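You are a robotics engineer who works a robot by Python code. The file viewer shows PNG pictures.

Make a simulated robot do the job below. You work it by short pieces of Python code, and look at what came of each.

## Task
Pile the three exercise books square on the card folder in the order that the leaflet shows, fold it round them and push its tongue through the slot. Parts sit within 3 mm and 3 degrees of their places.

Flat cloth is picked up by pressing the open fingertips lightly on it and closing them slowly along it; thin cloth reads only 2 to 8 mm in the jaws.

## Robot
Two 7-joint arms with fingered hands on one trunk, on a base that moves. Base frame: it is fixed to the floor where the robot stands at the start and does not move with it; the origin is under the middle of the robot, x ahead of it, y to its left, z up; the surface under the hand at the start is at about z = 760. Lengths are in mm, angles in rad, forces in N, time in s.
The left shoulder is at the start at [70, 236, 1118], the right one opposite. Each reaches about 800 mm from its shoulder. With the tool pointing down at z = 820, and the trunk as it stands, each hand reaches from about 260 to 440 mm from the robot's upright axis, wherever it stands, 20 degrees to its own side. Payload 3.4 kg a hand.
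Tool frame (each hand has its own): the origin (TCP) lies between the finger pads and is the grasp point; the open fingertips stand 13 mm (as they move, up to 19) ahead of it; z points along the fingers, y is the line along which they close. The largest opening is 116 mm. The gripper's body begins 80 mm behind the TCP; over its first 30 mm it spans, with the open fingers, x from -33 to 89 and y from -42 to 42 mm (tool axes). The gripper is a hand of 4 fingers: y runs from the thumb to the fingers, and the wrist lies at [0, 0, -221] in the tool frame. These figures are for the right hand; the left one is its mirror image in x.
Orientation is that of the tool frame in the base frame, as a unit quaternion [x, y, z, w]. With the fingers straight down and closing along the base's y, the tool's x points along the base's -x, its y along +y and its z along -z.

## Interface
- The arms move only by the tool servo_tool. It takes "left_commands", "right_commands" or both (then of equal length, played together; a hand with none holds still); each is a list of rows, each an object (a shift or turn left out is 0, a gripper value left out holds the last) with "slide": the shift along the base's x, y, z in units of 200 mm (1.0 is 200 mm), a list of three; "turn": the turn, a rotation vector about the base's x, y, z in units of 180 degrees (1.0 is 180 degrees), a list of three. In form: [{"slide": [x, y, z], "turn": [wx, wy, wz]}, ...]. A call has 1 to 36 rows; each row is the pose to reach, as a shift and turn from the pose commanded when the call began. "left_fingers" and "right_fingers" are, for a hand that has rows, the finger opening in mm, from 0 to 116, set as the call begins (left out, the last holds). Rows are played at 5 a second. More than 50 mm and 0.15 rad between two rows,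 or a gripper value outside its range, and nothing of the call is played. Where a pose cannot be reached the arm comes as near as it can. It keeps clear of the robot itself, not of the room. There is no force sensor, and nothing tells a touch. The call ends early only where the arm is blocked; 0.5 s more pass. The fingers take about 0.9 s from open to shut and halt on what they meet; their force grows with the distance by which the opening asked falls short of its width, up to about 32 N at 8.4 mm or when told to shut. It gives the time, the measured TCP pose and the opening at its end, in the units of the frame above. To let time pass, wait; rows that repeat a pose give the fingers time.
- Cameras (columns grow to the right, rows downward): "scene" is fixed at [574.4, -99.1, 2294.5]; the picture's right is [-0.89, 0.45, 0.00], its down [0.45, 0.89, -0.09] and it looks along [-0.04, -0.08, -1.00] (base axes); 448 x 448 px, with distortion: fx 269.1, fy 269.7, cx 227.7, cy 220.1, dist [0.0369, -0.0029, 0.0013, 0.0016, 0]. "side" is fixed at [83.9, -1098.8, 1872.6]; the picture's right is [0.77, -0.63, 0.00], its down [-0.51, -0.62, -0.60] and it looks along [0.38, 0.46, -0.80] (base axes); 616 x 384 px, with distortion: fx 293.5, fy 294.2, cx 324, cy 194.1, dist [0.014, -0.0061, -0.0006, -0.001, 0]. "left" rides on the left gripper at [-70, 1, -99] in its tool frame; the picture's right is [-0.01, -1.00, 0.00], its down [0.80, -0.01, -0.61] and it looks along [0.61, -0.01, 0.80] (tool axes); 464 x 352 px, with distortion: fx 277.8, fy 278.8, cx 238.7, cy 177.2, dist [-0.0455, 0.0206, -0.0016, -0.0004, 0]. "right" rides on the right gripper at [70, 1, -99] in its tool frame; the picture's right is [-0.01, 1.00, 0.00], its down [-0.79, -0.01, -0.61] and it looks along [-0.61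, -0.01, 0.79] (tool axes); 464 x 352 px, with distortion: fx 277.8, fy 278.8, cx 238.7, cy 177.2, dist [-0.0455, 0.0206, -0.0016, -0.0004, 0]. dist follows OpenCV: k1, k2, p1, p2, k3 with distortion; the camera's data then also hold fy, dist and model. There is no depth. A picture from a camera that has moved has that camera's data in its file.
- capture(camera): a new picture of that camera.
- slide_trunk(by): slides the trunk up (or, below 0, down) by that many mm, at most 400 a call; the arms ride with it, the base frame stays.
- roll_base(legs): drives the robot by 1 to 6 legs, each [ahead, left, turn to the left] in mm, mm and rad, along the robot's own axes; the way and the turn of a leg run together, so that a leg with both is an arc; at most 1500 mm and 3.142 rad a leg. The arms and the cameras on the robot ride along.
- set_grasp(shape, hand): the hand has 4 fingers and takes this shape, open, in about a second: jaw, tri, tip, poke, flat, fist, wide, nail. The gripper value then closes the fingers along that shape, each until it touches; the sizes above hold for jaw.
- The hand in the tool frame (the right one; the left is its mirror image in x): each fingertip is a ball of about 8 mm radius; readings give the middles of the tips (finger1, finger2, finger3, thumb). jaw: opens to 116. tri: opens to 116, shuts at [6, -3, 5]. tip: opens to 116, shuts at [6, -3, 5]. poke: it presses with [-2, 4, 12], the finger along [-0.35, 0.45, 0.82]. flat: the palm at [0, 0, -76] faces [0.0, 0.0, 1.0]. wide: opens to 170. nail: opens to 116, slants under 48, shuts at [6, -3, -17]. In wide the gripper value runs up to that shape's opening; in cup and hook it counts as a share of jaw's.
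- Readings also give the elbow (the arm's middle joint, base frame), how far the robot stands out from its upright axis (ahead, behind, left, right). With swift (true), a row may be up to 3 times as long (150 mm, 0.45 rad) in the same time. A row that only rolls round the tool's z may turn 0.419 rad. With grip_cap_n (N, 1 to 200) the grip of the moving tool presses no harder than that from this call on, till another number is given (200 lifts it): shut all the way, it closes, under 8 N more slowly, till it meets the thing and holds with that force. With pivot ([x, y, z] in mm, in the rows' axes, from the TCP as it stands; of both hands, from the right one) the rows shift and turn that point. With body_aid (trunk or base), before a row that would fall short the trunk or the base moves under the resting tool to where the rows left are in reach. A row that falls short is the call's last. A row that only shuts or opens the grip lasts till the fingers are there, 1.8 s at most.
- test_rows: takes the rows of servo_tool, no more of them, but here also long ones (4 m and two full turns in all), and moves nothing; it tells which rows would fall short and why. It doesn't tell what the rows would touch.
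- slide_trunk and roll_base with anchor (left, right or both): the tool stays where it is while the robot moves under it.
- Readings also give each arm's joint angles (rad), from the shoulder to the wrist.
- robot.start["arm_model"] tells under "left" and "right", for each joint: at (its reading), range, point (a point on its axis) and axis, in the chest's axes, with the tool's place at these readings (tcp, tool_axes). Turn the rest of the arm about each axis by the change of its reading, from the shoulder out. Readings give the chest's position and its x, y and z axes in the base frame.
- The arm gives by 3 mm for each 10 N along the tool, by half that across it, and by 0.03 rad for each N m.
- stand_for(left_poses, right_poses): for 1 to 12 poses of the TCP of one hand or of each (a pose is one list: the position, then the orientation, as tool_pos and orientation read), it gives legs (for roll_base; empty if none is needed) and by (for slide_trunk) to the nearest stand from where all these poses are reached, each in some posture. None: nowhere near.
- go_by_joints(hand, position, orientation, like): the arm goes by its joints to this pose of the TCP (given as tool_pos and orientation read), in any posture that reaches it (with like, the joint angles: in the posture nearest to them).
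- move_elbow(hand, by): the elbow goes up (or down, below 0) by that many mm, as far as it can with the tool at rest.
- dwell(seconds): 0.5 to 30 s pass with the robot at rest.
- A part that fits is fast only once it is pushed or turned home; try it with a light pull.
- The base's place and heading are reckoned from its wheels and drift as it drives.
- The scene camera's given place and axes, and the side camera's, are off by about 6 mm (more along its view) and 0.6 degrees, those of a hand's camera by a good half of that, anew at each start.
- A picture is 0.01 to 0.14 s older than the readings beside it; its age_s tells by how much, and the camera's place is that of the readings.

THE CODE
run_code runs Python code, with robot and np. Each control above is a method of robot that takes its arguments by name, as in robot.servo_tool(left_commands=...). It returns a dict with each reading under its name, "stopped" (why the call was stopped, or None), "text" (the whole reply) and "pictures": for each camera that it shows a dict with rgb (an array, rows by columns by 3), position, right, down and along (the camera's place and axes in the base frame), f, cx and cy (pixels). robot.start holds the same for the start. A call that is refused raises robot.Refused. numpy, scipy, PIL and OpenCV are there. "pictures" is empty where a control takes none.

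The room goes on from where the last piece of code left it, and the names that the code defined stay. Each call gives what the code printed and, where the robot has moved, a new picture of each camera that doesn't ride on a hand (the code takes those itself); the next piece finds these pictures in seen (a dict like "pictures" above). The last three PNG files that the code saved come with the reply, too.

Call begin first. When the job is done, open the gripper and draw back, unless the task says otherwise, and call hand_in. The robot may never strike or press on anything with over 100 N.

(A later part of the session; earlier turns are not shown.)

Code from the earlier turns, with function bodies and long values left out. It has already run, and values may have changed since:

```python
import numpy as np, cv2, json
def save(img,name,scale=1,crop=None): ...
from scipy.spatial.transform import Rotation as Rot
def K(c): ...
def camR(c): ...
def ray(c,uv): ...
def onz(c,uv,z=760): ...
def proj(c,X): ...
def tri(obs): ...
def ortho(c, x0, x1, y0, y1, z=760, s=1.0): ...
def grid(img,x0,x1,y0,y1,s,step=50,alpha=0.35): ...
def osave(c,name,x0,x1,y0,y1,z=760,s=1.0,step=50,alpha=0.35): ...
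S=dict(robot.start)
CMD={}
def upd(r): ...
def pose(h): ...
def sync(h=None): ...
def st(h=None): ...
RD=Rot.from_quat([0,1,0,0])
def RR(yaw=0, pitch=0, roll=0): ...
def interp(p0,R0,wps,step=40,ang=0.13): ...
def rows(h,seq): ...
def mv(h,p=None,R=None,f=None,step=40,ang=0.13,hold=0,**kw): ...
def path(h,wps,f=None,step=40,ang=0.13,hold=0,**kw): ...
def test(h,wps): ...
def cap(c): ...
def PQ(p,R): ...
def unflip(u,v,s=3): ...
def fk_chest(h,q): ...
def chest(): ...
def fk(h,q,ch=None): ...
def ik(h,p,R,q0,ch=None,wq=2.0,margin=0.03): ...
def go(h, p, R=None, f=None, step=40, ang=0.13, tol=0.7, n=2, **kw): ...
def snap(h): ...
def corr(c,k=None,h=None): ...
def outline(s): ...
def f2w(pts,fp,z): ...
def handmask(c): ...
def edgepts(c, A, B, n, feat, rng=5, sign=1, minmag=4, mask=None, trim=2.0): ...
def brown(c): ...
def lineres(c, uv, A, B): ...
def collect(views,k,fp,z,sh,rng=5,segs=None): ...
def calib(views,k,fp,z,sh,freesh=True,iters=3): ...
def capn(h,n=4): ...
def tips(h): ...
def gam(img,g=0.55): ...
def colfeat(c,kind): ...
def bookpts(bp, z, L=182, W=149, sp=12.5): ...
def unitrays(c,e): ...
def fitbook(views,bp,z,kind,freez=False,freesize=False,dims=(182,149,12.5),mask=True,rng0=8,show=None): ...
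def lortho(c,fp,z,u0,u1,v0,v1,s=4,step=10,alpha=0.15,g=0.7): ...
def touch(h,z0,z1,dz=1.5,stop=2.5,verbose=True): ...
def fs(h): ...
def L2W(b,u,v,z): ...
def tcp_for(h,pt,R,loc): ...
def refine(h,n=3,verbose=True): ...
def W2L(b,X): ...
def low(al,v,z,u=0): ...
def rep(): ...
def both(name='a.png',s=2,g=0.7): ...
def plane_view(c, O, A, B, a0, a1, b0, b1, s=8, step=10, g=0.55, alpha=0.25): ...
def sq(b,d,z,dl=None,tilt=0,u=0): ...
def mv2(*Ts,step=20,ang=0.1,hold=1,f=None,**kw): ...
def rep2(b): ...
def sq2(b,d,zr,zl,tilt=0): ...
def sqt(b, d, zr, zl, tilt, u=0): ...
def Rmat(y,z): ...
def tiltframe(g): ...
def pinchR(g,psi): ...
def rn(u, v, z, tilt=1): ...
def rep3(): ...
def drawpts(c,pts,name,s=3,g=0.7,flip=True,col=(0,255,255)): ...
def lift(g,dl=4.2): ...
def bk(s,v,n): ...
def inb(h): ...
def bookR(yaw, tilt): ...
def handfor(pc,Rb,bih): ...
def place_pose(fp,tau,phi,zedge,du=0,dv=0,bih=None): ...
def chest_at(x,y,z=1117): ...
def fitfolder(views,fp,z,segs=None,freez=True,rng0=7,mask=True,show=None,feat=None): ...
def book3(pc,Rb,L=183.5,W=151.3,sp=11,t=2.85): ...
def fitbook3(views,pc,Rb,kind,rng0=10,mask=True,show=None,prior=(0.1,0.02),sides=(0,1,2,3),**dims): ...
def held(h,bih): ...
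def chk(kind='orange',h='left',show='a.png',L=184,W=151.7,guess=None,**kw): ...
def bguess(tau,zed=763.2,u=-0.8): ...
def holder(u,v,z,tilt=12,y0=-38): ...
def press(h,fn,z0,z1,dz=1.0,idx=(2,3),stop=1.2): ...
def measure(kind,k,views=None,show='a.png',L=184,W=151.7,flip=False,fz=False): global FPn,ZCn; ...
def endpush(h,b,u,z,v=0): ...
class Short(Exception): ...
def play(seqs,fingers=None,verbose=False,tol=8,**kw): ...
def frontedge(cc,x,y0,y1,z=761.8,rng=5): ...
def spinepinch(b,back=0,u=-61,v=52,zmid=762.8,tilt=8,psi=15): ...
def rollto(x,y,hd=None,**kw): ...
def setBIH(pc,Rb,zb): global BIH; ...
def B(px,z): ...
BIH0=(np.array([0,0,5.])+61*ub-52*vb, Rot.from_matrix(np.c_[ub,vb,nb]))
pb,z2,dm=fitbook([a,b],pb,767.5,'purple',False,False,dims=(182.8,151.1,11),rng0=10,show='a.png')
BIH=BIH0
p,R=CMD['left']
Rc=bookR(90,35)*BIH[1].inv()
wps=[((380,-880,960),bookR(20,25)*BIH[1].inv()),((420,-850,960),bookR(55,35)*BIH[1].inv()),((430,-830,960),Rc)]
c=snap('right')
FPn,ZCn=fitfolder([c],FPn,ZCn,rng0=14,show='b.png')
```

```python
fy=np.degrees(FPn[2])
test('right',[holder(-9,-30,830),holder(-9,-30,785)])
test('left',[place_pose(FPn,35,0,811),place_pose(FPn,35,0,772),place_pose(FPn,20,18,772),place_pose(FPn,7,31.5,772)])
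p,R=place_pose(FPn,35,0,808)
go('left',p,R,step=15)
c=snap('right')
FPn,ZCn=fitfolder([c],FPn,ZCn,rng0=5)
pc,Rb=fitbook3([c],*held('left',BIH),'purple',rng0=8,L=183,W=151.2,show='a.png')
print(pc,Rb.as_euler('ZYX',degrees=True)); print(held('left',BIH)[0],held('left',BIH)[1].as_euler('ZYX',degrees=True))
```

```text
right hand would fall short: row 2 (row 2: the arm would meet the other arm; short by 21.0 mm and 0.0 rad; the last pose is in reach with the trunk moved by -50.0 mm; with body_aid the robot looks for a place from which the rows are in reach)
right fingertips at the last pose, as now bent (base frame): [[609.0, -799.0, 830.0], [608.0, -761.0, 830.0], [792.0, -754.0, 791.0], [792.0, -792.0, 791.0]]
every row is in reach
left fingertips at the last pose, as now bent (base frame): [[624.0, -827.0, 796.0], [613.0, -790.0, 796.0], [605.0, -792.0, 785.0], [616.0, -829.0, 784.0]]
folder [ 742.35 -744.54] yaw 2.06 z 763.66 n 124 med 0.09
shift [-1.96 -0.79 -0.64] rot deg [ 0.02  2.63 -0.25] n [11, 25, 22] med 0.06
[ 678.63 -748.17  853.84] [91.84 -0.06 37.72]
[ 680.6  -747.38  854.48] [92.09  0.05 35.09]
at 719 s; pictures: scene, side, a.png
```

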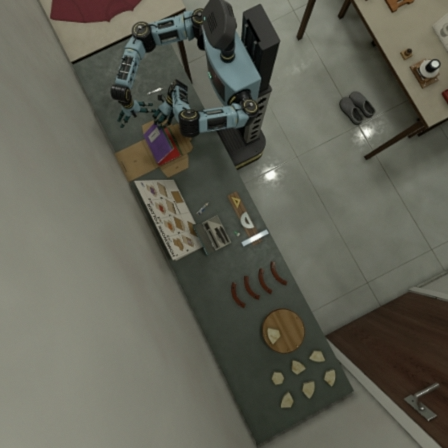

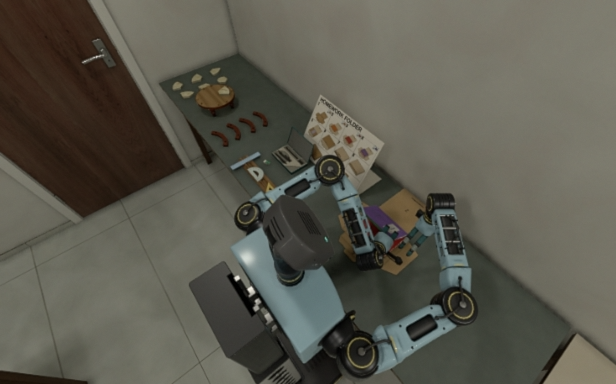

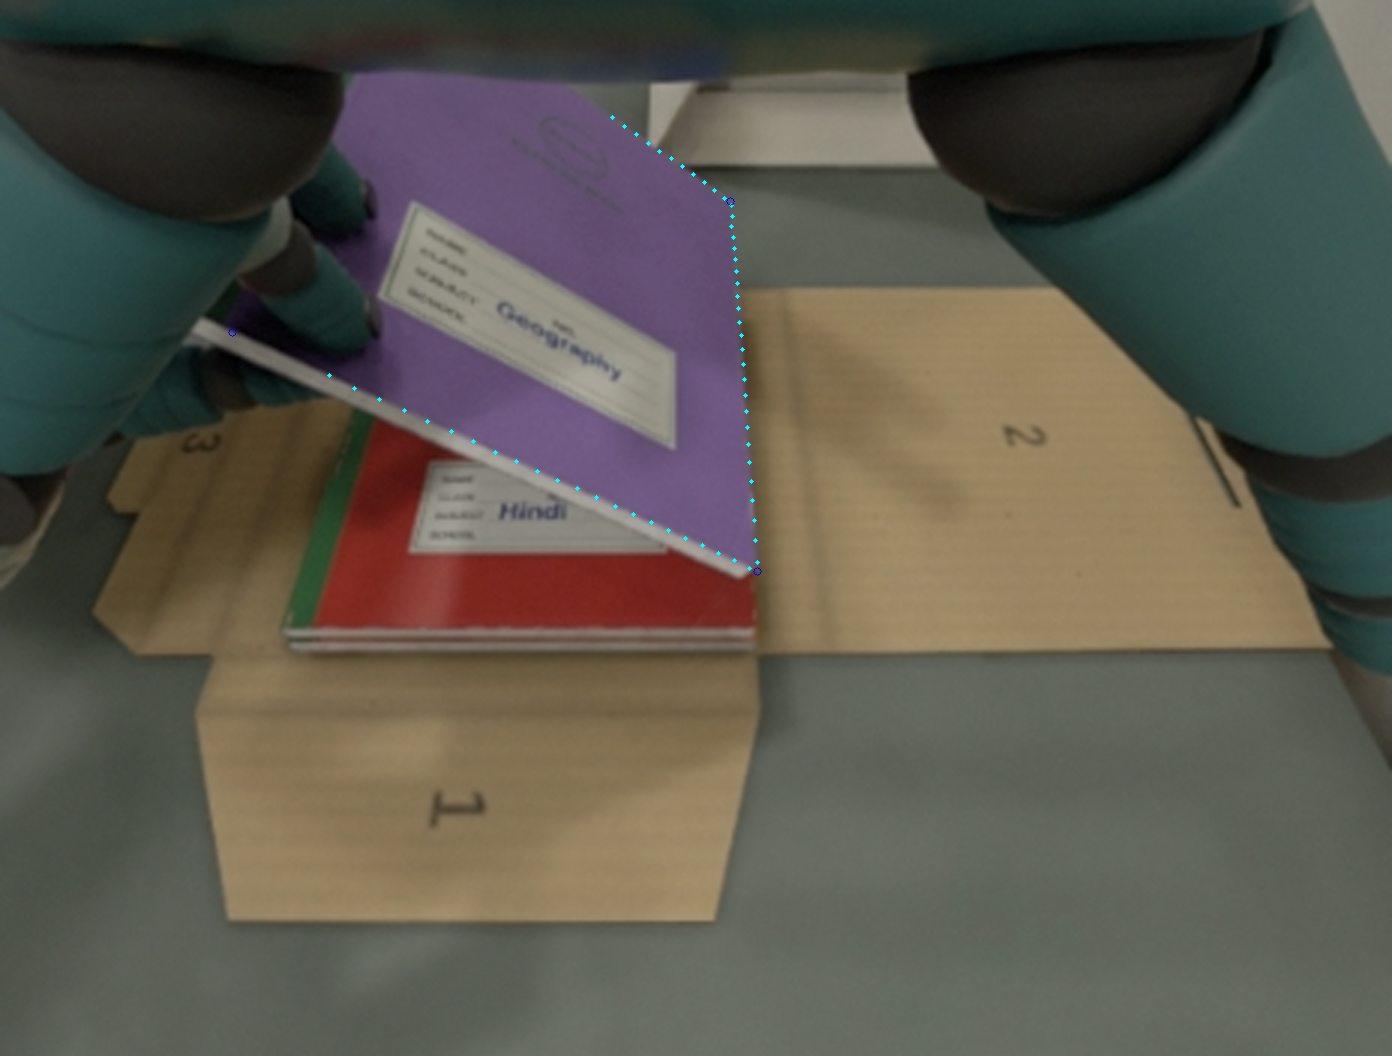

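```python
setBIH(pc,Rb,ZCn-761.5)
p,R=place_pose(FPn,35,0,779,du=0,dv=0.5)
go('left',p,R,step=8)
refine('left'); mv('left',p,R,hold=2)
KW=dict(L=183,W=151.2)
pc,Rb=chk('purple',**KW); print('red top by camera',ZCn+11.8)
```

```text
offset [ 0.77  1.81 -0.37] sd [0.05 0.05 0.17] rot [-0.02 -0.03 -0.14]
shift [-1.28 -1.65  5.32] rot deg [-0.54 -0.26 -0.17] n [20, 25, 24, 10] med 0.07
underside corners in folder frame [[-126.6, 90.8, 868.2], [-2.3, 89.3, 782.1], [-3.3, -93.7, 783.9], [-127.6, -92.2, 870.0]]
red top by camera 775.4607237495755
at 725 s; pictures: scene, side, a.png
```

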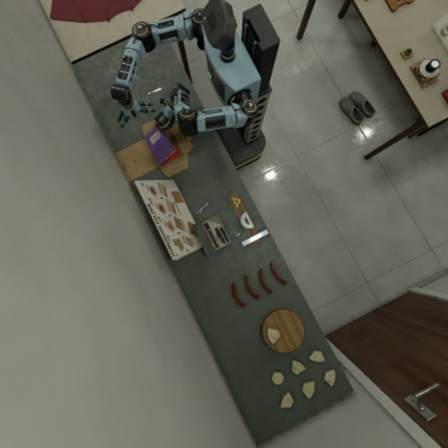

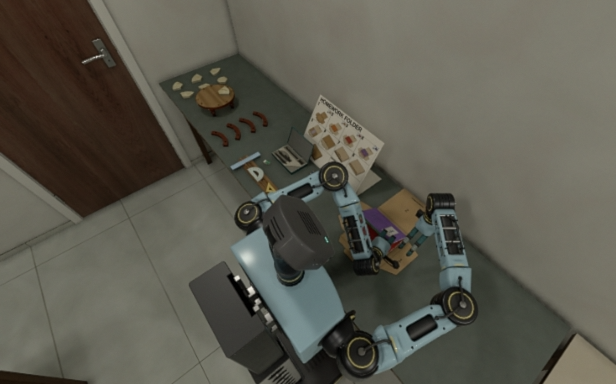

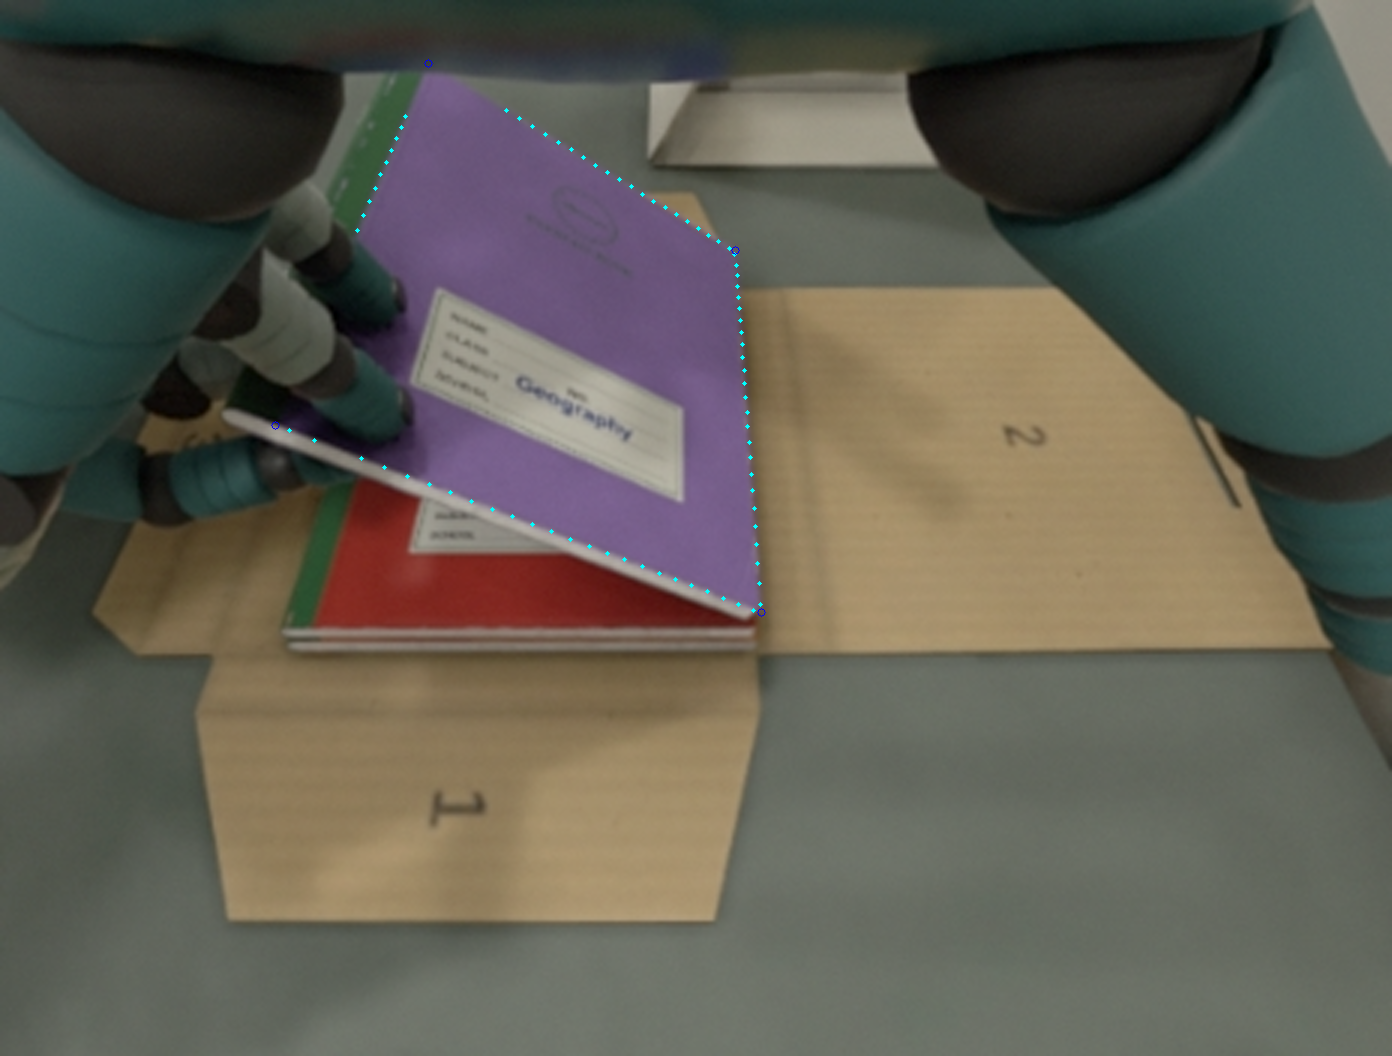

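```python
fp2=FPn.copy(); du,dv,ze=1.7,2.3,771.8
mv('left',*place_pose(fp2,35,0,776,du,dv),step=3,hold=2)
mv('left',*place_pose(fp2,35,0,ze,du,dv),step=2,hold=2)
pc,Rb=chk('purple',show=None,**KW)
mv('left',f=0,hold=2,grip_cap_n=10)
fp3=fp2+[0,0,np.radians(-0.4)]; du3,dv3=du+1.5,dv+0.5
ts=np.arange(33.5,19,-1.5); wps=[]
for i,t in enumerate(ts):
    a_=(i+1)/len(ts)
    wps.append(place_pose(fp2*(1-a_)+fp3*a_,t,(35-t)*1.2,ze,du+(du3-du)*a_,dv+(dv3-dv)*a_))
play({'left':wps+[wps[-1]]*2}); fs('left')
pc,Rb=chk('purple',guess=bguess(ts[-1],ZCn+11.8),**KW); print(ts[-1])
```

```text
shift [-0.92 -1.48  4.26] rot deg [-0.48 -0.19 -0.15] n [21, 25, 23, 13] med 0.07
underside corners in folder frame [[-124.6, 91.7, 861.9], [-0.4, 90.3, 775.6], [-1.3, -92.6, 777.2], [-125.5, -91.3, 863.5]]
left tcp [ 623.9 -806.8  822.3] cmd [ 623.36 -806.84  822.2 ] w 2.6 tipz [825.1  828.19 814.5  810.34] ft [ 7.3  3.2  8.1  3.9 -7.5  5.4 -9.2  5.4]
shift [1.25 2.24 0.2 ] rot deg [-0.22  0.37 -0.54] n [25, 25, 25, 17] med 0.06
underside corners in folder frame [[-140.6, 94.4, 827.5], [1.1, 92.9, 774.9], [-0.6, -90.1, 775.6], [-142.3, -88.5, 828.2]]
20.0
at 731 s; pictures: scene, side, a.png
```

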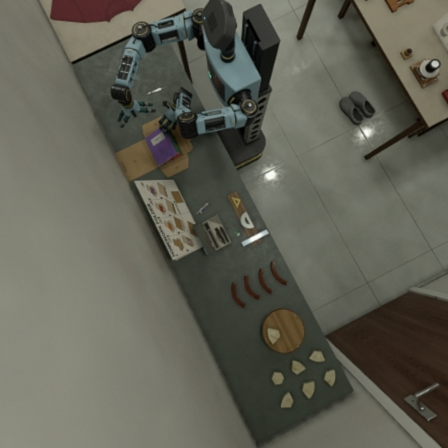

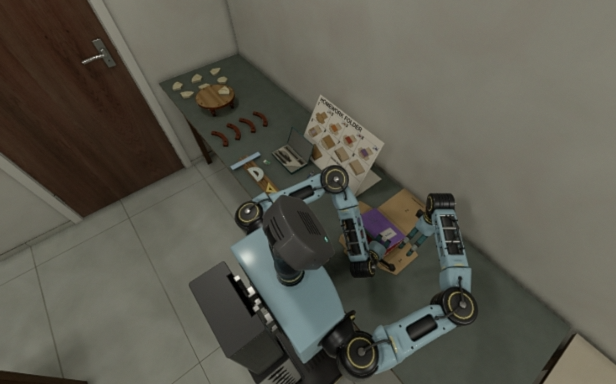

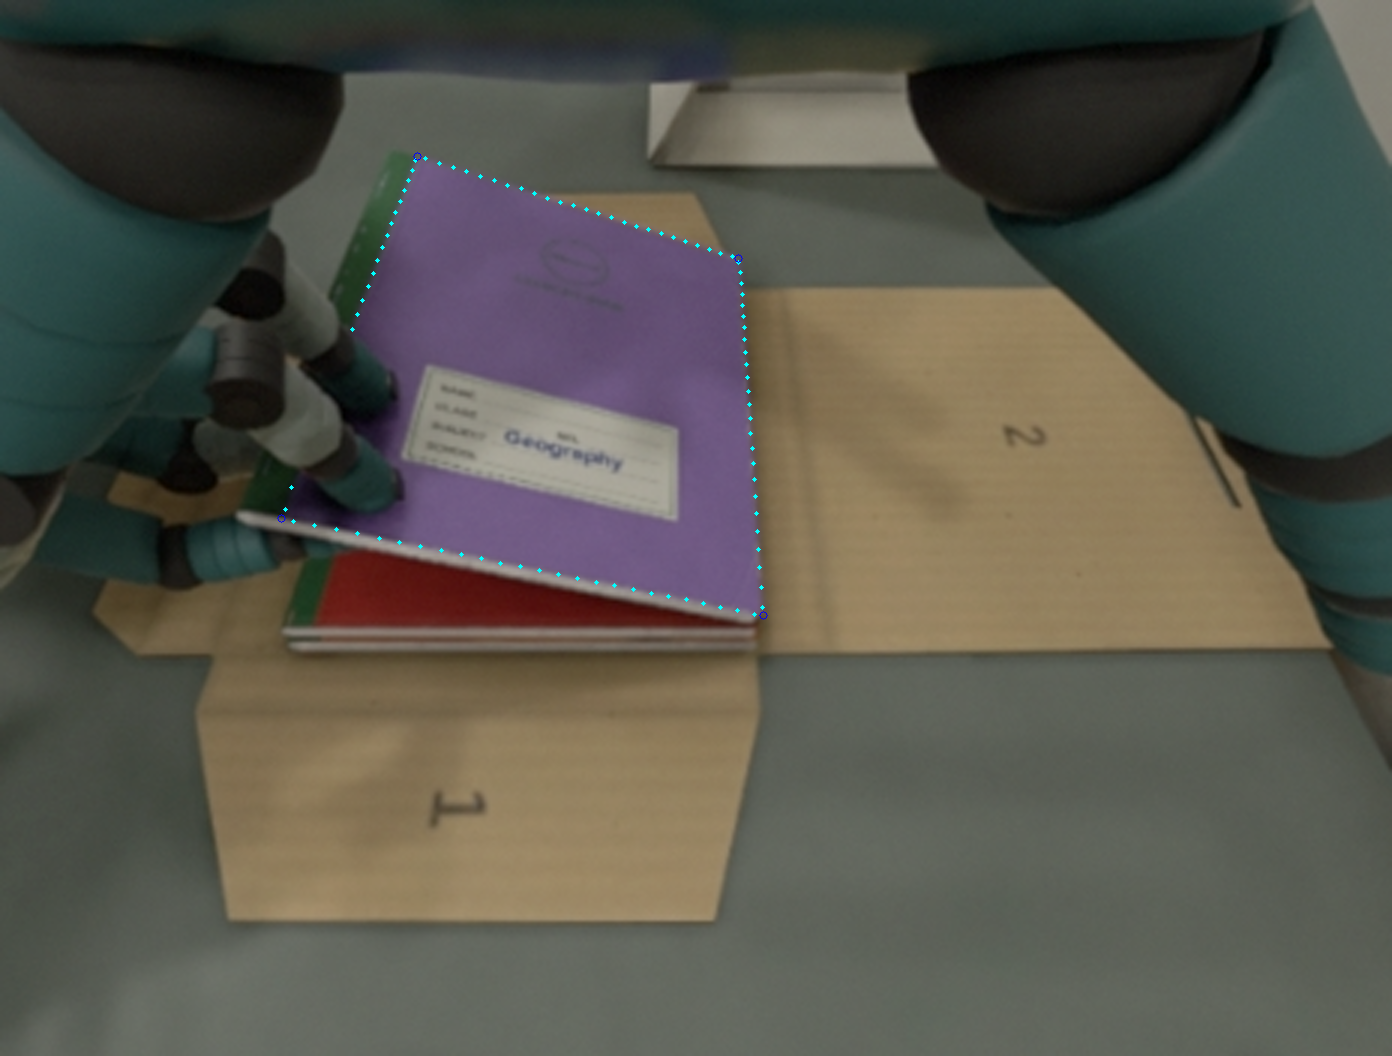

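```python
fp4=fp3+[0,0,np.radians(0.4)]; du4,dv4=du3-0.6,dv3-1.3
tt=[(18.5,19.8),(17,21.6),(15.5,23.4),(14,25.2),(12.5,27),(11,28.8),(10,30),(9,30.8),(8.3,31.5)]; wps=[]
for i,(t,ph) in enumerate(tt):
    a_=min(1,(i+1)/5)
    wps.append(place_pose(fp3*(1-a_)+fp4*a_,t,ph,ze,du3+(du4-du3)*a_,dv3+(dv4-dv3)*a_))
play({'left':wps+[wps[-1]]*2}); fs('left')
pc,Rb=chk('purple',guess=bguess(8.3,ZCn+11.8),**KW)
test('right',[holder(-9,-30,830),holder(-9,-30,785)])
```

```text
left tcp [ 616.  -809.1  798.5] cmd [ 616.14 -809.12  797.34] w 3.4 tipz [802.02 803.51 787.84 787.43] ft [  7.3   3.2   8.1   3.3 -10.    5.2  -9.9   4.5]
shift [ 0.01 -0.15  0.29] rot deg [-0.28  0.41 -0.5 ] n [25, 25, 25, 18] med 0.07
underside corners in folder frame [[-149.6, 92.0, 797.7], [-0.2, 90.6, 774.8], [-1.8, -92.4, 775.6], [-151.2, -91.0, 798.6]]
every row is in reach
right fingertips at the last pose, as now bent (base frame): [[609.0, -799.0, 830.0], [608.0, -761.0, 830.0], [792.0, -754.0, 791.0], [792.0, -792.0, 791.0]]
at 733 s; pictures: scene, side, a.png
```

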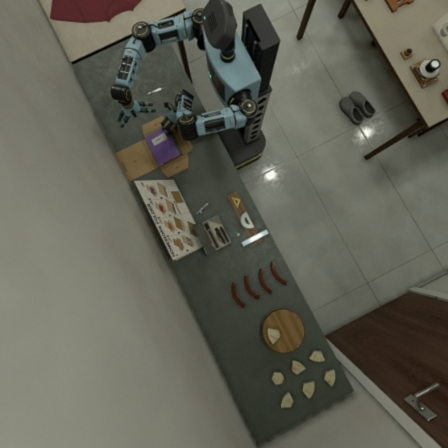

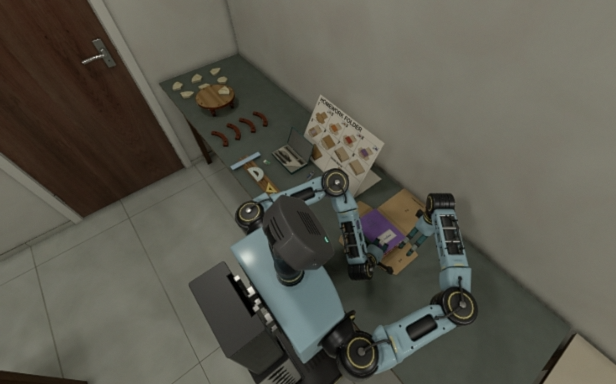

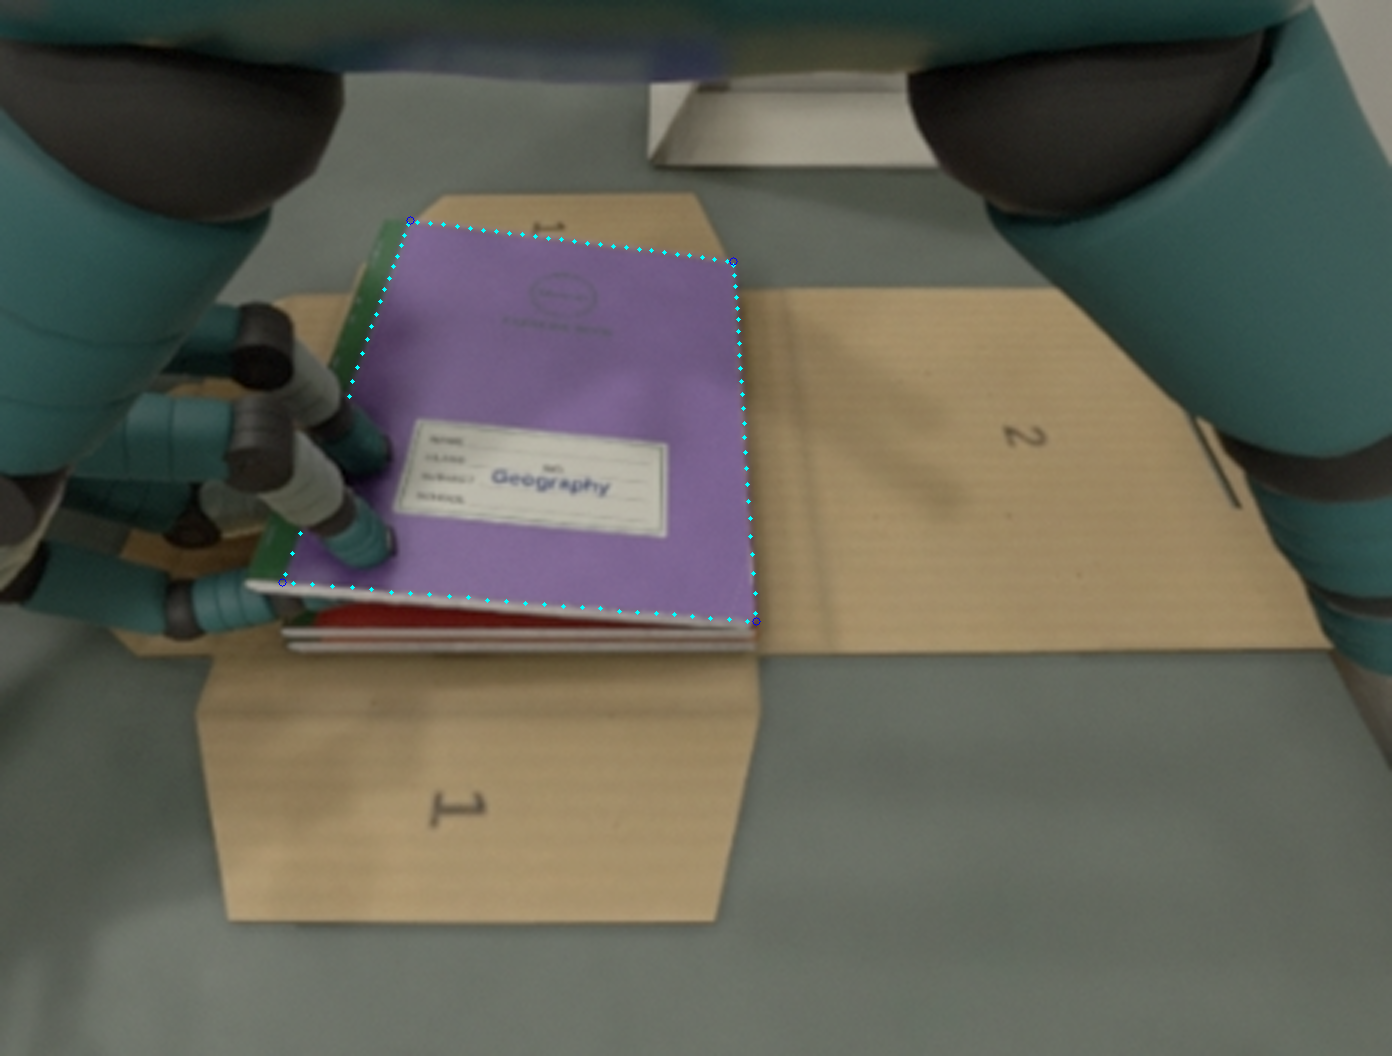

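```python
mv('left',*place_pose(fp4+[0,0,np.radians(0.35)],8.3,31.5,ze,du4+0.4,dv4+0.3),hold=2)
pc,Rb=chk('purple',guess=bguess(8.3,ZCn+11.8),show=None,**KW)
upd(robot.set_grasp(shape='jaw',hand='right')); sync('right')
mv('right',f=60,hold=5,grip_cap_n=200)
mv('right',*holder(-9,-30,836),step=20,hold=1)
mv('right',*holder(-9,-30,801),step=10,hold=1)
refine('right'); mv('right',*holder(-9,-30,796),hold=2); fs('right')
print(W2L(FPn,tips('right')).round(1))
for z in (792,790,788,786):
    mv('right',*holder(-9,-30,z),hold=2); fs('right')
fs('left')
```

```text
shift [ 0.35 -0.38  0.1 ] rot deg [-0.27  0.27 -0.34] n [25, 25, 25, 18] med 0.07
underside corners in folder frame [[-149.6, 91.6, 797.3], [-0.1, 90.6, 774.8], [-1.2, -92.4, 775.6], [-150.7, -91.4, 798.2]]
offset [ 1.54 -2.73  1.14] sd [0.05 0.   0.24] rot [-0.1  -0.31  0.03]
right tcp [ 697.5 -774.9  809.2] cmd [ 698.33 -776.17  808.79] w 60.3 tipz [812.08 813.07 796.75 795.89] ft [ 37.6   5.2  37.4   4.3 -38.5   4.4 -38.1   5.2]
[[-83.7 -48.1 812.1]
 [-83.4  -9.8 813.1]
 [ -9.3  -9.6 796.7]
 [ -9.8 -48.1 795.9]]
right tcp [ 699.5 -774.1  805. ] cmd [ 698.33 -776.17  804.79] w 60.3 tipz [807.86 808.78 792.57 791.79] ft [ 37.6   5.2  37.4   4.3 -38.5   4.4 -38.1   5.2]
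right tcp [ 698.3 -773.3  802.3] cmd [ 698.33 -776.17  802.79] w 60.3 tipz [805.16 806.08 789.87 789.09] ft [ 37.6   5.2  37.4   4.3 -38.5   4.4 -38.1   5.2]
right tcp [ 698.5 -773.8  801.2] cmd [ 698.33 -776.17  800.79] w 59.9 tipz [803.84 804.77 788.13 788.19] ft [ 37.6   5.2  37.4   4.3 -37.4   5.5 -38.1   5.2]
right tcp [ 699.1 -773.4  799.9] cmd [ 698.33 -776.17  798.79] w 59.2 tipz [802.51 803.39 786.85 786.97] ft [ 37.6   5.2  37.4   4.3 -37.4   5.5 -38.1   5.2]
left tcp [ 616.  -808.9  798.4] cmd [ 616.93 -809.57  797.34] w 3.5 tipz [802.84 803.11 788.39 787.37] ft [ 8.3  3.1  8.2  3.9 -8.9  5.5 -9.9  4.5]
at 746 s; pictures: scene, side
```

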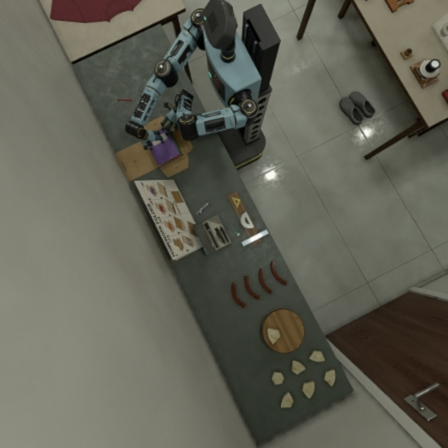

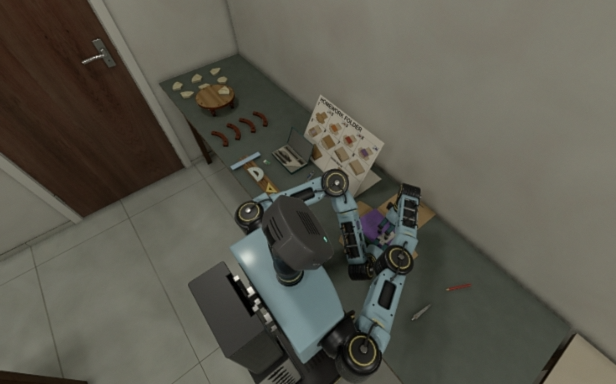

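```python
mv('right',*holder(-9,-30,783.7),hold=2); fs('right')
p,R=CMD['left']
mv('left',p+[0,0,1.5],R,hold=1)
mv('left',f=13,hold=4,grip_cap_n=200); fs('left')
uh=np.array([np.cos(FPn[2]),np.sin(FPn[2]),0])
p,R=CMD['left']
mv('left',p-48*uh,R,step=3,hold=2); fs('left'); print(W2L(FPn,tips('left')).round(1)); fs('right')
both('b.png');
p,R=CMD['right']; mv('right',p+[0,0,12],R,step=3); mv('right',p+[0,0,60],R,step=20)
p,R=CMD['left']; mv('left',p+[0,0,80],R,step=20)
mv('left',p+[0,40,165],R,step=30)
mv('right',(700,-885,900),RR(92,0),step=30)
upd(robot.set_grasp(shape='wide',hand='right')); sync('right')
mv('right',(690,-875,900),RR(92,0),step=30,hold=2)
bp=measure('purple',3); st()
```

```text
right tcp [ 700.7 -773.9  798.3] cmd [ 698.33 -776.17  796.49] w 58.1 tipz [800.65 801.62 787.08 786.24] ft [ 37.6   5.2  37.4   4.3 -37.4   3.9 -37.    4.7]
left tcp [ 615.7 -808.5  798.4] cmd [ 616.93 -809.57  798.84] w 13.1 tipz [806.19 806.91 785.06 784.75] ft [ 12.3   2.8  13.4   4.2 -13.6   4.7 -13.3   4.5]
left tcp [ 567.8 -809.9  799.8] cmd [ 568.96 -811.29  798.84] w 12.5 tipz [808.07 809.04 786.43 785.6 ] ft [ 14.5   5.   15.    5.2 -13.6   4.7 -13.6   5. ]
[[-159.3  -74.6  808.1]
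 [-169.3  -37.   809. ]
 [-186.1  -41.8  786.4]
 [-176.   -77.3  785.6]]
right tcp [ 700.7 -773.7  798. ] cmd [ 698.33 -776.17  796.49] w 59.3 tipz [800.3  801.17 786.31 786.28] ft [ 37.6   5.2  37.4   4.3 -37.5   4.4 -38.    4.3]
folder [ 742.57 -744.79] yaw 2.12 z 763.65 n 187 med 0.09
book [ 665.5  -747.84] yaw 92.39 z 781.35 dims [182.29 151.21] n [25, 25, 25, 25] med 0.08
==> centre u -77.1 v -0.2 (aim -76.3, 0), turn 0.27 deg
left [ 569.6 -771.   965.7] x [-0.3   0.95  0.02] y [0.58 0.17 0.8 ] z [ 0.76  0.25 -0.6 ] w 12.5 q [ 2.13  0.16 -1.88  2.29  1.22 -1.73  2.35] el [ 468.5 -563.2 1236.1]
right [ 692.  -876.3  900.1] x [ 0.04 -1.    0.  ] y [-1.   -0.04  0.  ] z [-0. -0. -1.] w 168.9 q [ 1.52  0.37 -1.43  1.39  1.51 -1.69 -2.13] el [  512.4 -1121.7  1088.4]
t 762.3 base [169.6, -823.3, 0.024] chest [172.2, -822.7, 1095.5] out [627.0, 263.0, 325.0, 377.0]
at 762 s; pictures: scene, side, b.png, a.png
```

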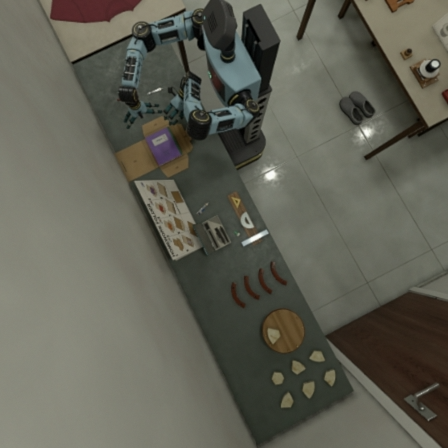

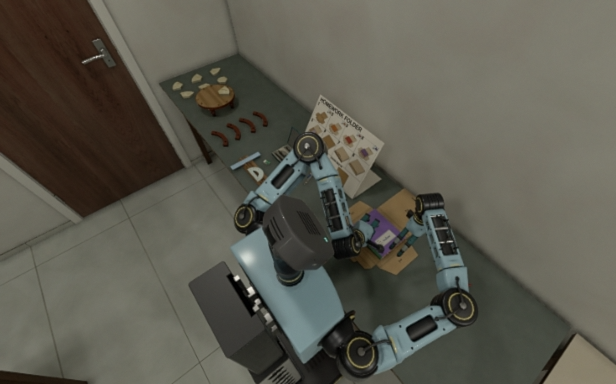

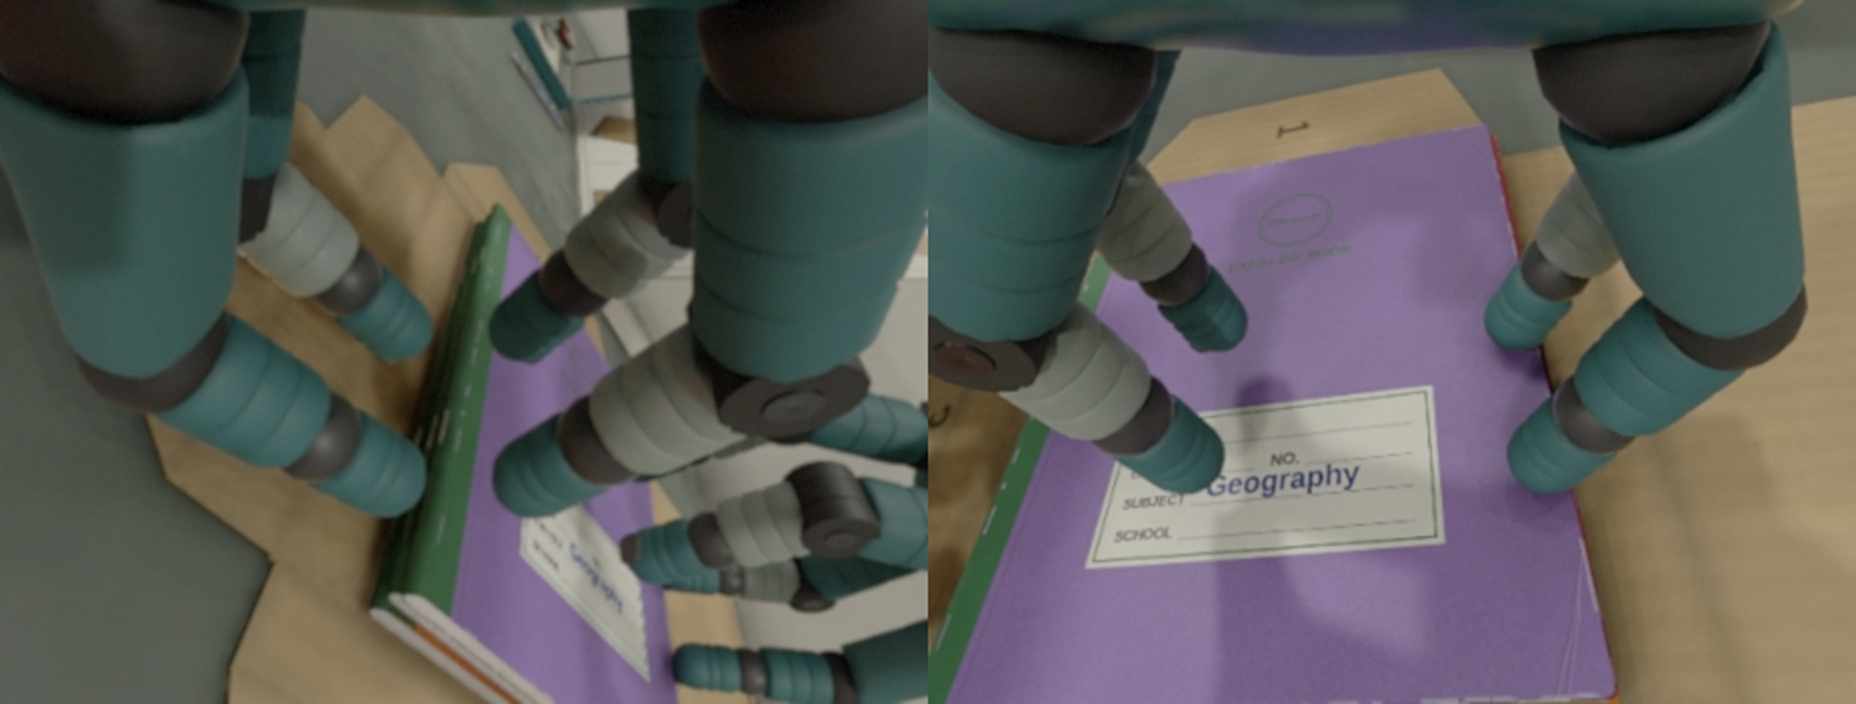

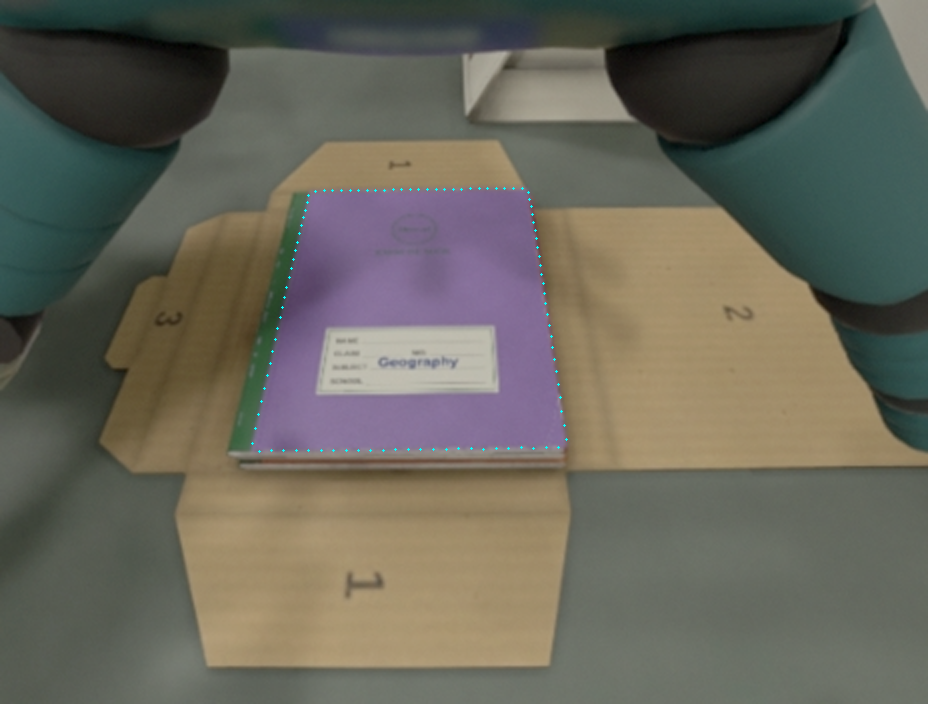

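```python
mv('right',(690,-930,950),RR(70,0),step=30)
mv('right',(660,-990,930),RR(20,0),step=30)
upd(robot.set_grasp(shape='nail',hand='right')); sync('right')
for f in (60,47,40,30):
    mv('right',f=f,hold=4,grip_cap_n=200); print(f,S['right_gripper_width'],np.array(S['right_fingertips']).round(1).tolist())
mv('right',f=47,hold=4)
c=snap('right'); save(gam(c['rgb'][::-1,::-1],0.7),'a.png',2)
test('left',[((640,-740,950),Rot.from_euler('z',-45,degrees=True)*CMD['left'][1]),((650,-700,930),RR(180,0))])
```

```text
60 59.6 [[18.8, 38.2, -8.1], [-19.4, 38.8, -6.5], [-19.3, -38.2, -6.6], [19.4, -37.6, -6.1]]
47 46.1 [[18.9, 27.8, -14.7], [-19.3, 28.7, -14.3], [-18.7, -28.6, -13.5], [19.0, -28.0, -13.4]]
40 39.6 [[19.0, 25.6, -16.2], [-19.1, 26.1, -15.8], [-18.8, -26.9, -16.3], [19.6, -25.9, -16.6]]
30 29.6 [[19.1, 23.0, -17.4], [-19.0, 22.7, -16.9], [-18.9, -23.4, -16.9], [18.6, -23.0, -16.4]]
every row is in reach
left fingertips at the last pose, as now bent (base frame): [[630.0, -713.0, 925.0], [668.0, -714.0, 925.0], [668.0, -685.0, 925.0], [631.0, -685.0, 925.0]]
at 774 s; pictures: scene, side, a.png
```

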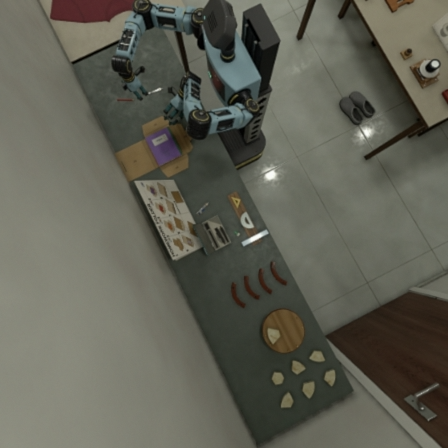

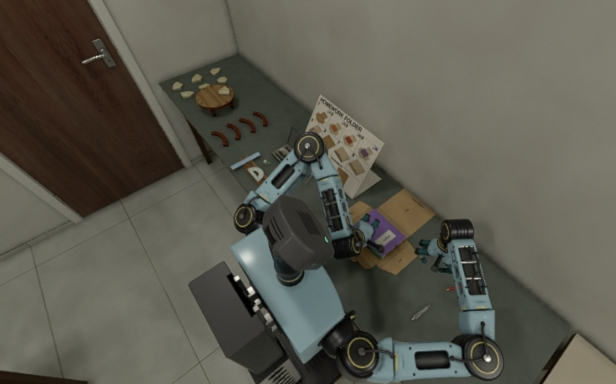

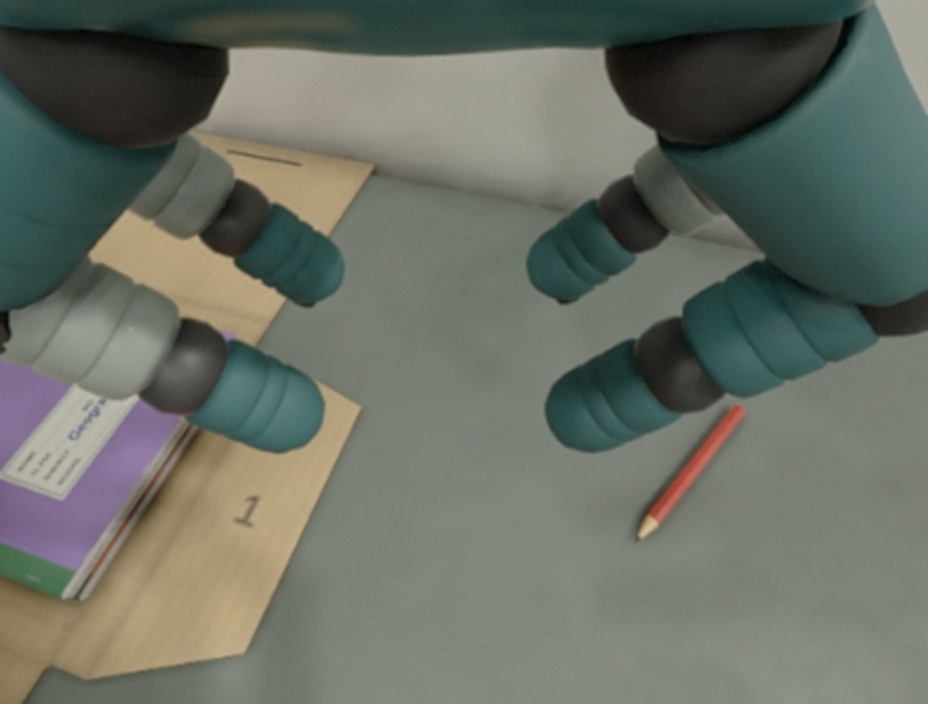

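```python
path('left',[((640,-740,950),Rot.from_euler('z',-45,degrees=True)*CMD['left'][1]),((630,-700,930),RR(180,0))],f=116,step=30,ang=0.1,hold=1)
rollto(195,-782,anchor='both')
go('right',(640,-930,900),RR(10,0),f=116,step=30)
go('left',(630,-660,900),RR(172,0),step=30)
a,b=snap('left'),snap('right')
FPn,ZCn=fitfolder([a,b],FPn,ZCn,rng0=10,show='a.png')
for c in (a,b): fitfolder([c],FPn,ZCn,rng0=5)
st()
```

```text
base [194.9, -778.1, 0.025]
folder [ 742.01 -743.11] yaw 1.88 z 764.5 n 220 med 0.29
folder [ 741.69 -743.39] yaw 1.71 z 764.02 n 130 med 0.08
folder [ 742.66 -742.54] yaw 1.95 z 764.11 n 95 med 0.07
left [ 628.9 -661.3  900.8] x [ 0.99 -0.14  0.  ] y [-0.14 -0.99  0.  ] z [-0. -0. -1.] w 114.8 q [ 2.05  0.59 -2.04  1.87  1.91 -1.29 -0.6 ] el [ 475.8 -407.7 1198.3]
right [ 641.8 -930.1  902. ] x [-0.99 -0.17 -0.  ] y [-0.17  0.99 -0.  ] z [ 0.  0. -1.] w 114.5 q [ 1.45  0.81 -1.35  1.93  1.54 -1.72 -0.61] el [  483.6 -1187.8  1077.6]
t 786.9 base [194.9, -778.1, 0.025] chest [197.1, -781.1, 1096.9] out [490.0, 263.0, 437.0, 483.0]
at 787 s; pictures: scene, side, a.png
```

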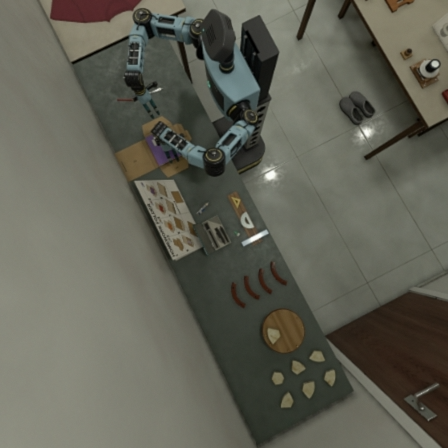

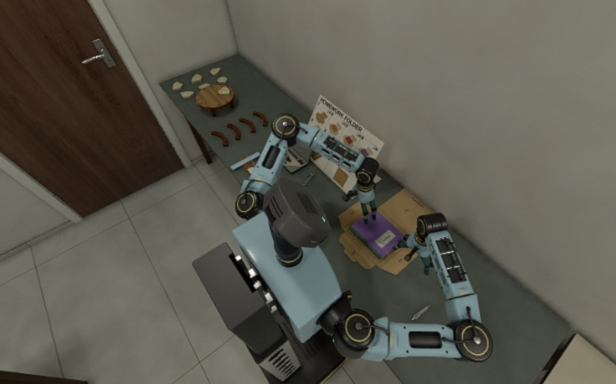

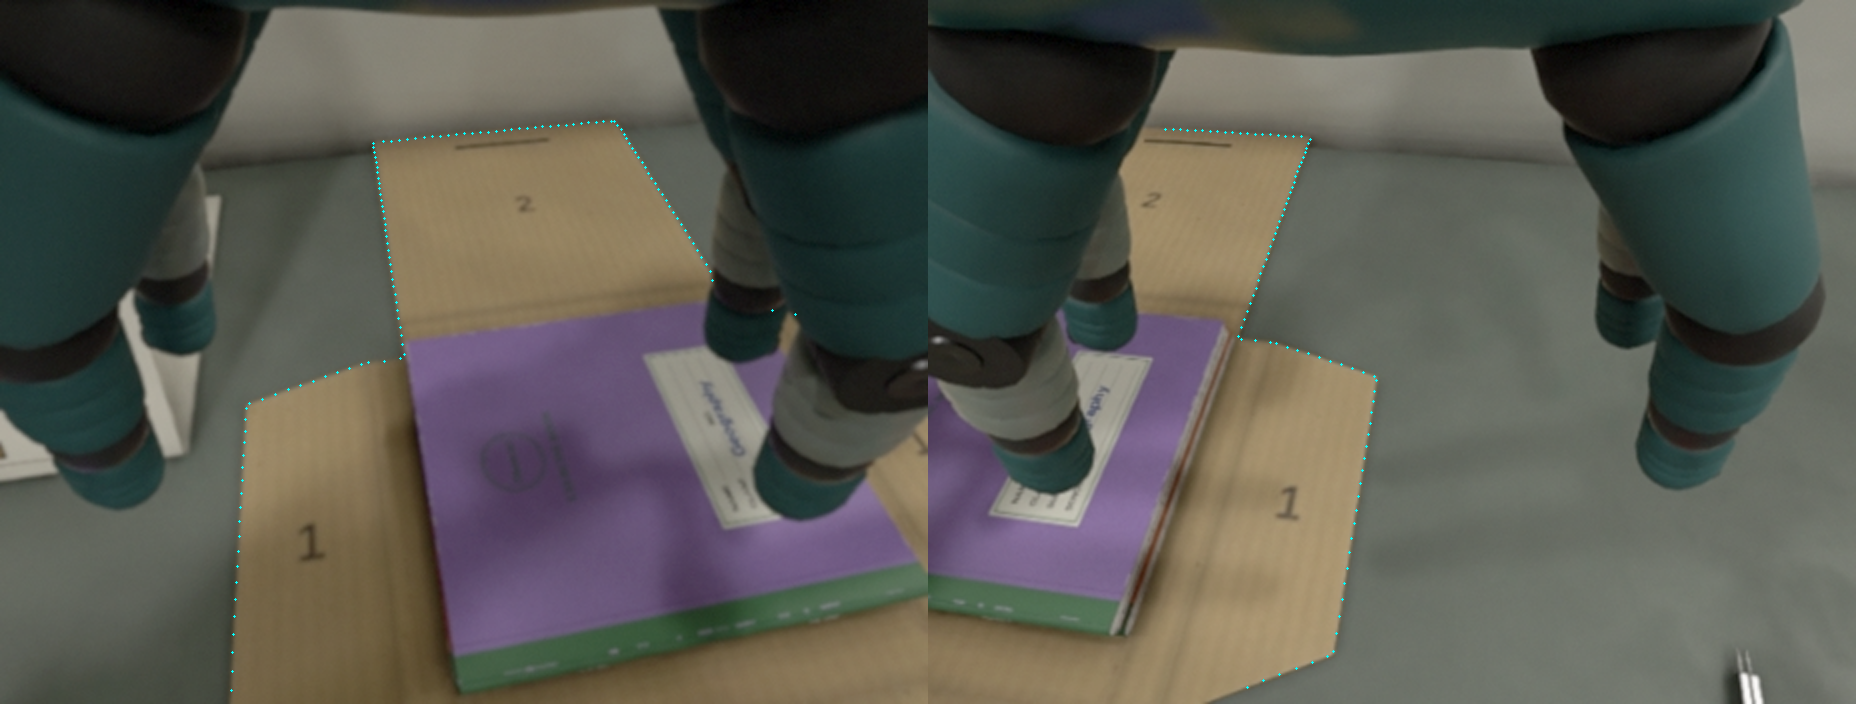

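```python
fy=np.degrees(FPn[2])
def at(loc,R,u,v,z):
    return f2w([(u,v)],FPn,z)[0]-R.apply(loc),R
def Rl(yaw,pitch=0,roll=0):
    # generic: yaw first, then pitch (fingers toward +u), roll (fingers toward +v), in folder axes
    return RR(fy,pitch,roll)*RD.inv()*Rot.from_euler('z',yaw,degrees=True)*RD
def lt(h): print(h,'tips(u,v,z)',W2L(FPn,tips(h)).round(1).tolist(),'w',S[h+'_gripper_width'],'err',(pose(h)[0]-CMD[h][0]).round(1))
RLh=Rl(90,0,-15); print(RLh.as_matrix().round(2))
test('left',[at([-19,0,5],RLh,-76,50,850),at([-19,0,5],RLh,-76,50,785)])
RN=Rl(0,0,15); NL=[0,-28.3,-13.5]
test('right',[at(NL,RN,-80,-186,830),at(NL,RN,-80,-186,768),at(NL,RN,-80,-100,850)])
```

```text
[[ 0.03 -1.    0.01]
 [-0.97 -0.03 -0.26]
 [ 0.26 -0.   -0.97]]
every row is in reach
left fingertips at the last pose, as now bent (base frame): [[598.0, -697.0, 784.0], [599.0, -734.0, 794.0], [731.0, -729.0, 795.0], [730.0, -693.0, 786.0]]
every row is in reach
right fingertips at the last pose, as now bent (base frame): [[644.0, -750.0, 858.0], [682.0, -750.0, 859.0], [686.0, -877.0, 824.0], [649.0, -878.0, 825.0]]
at 787 s; pictures: scene, side
```

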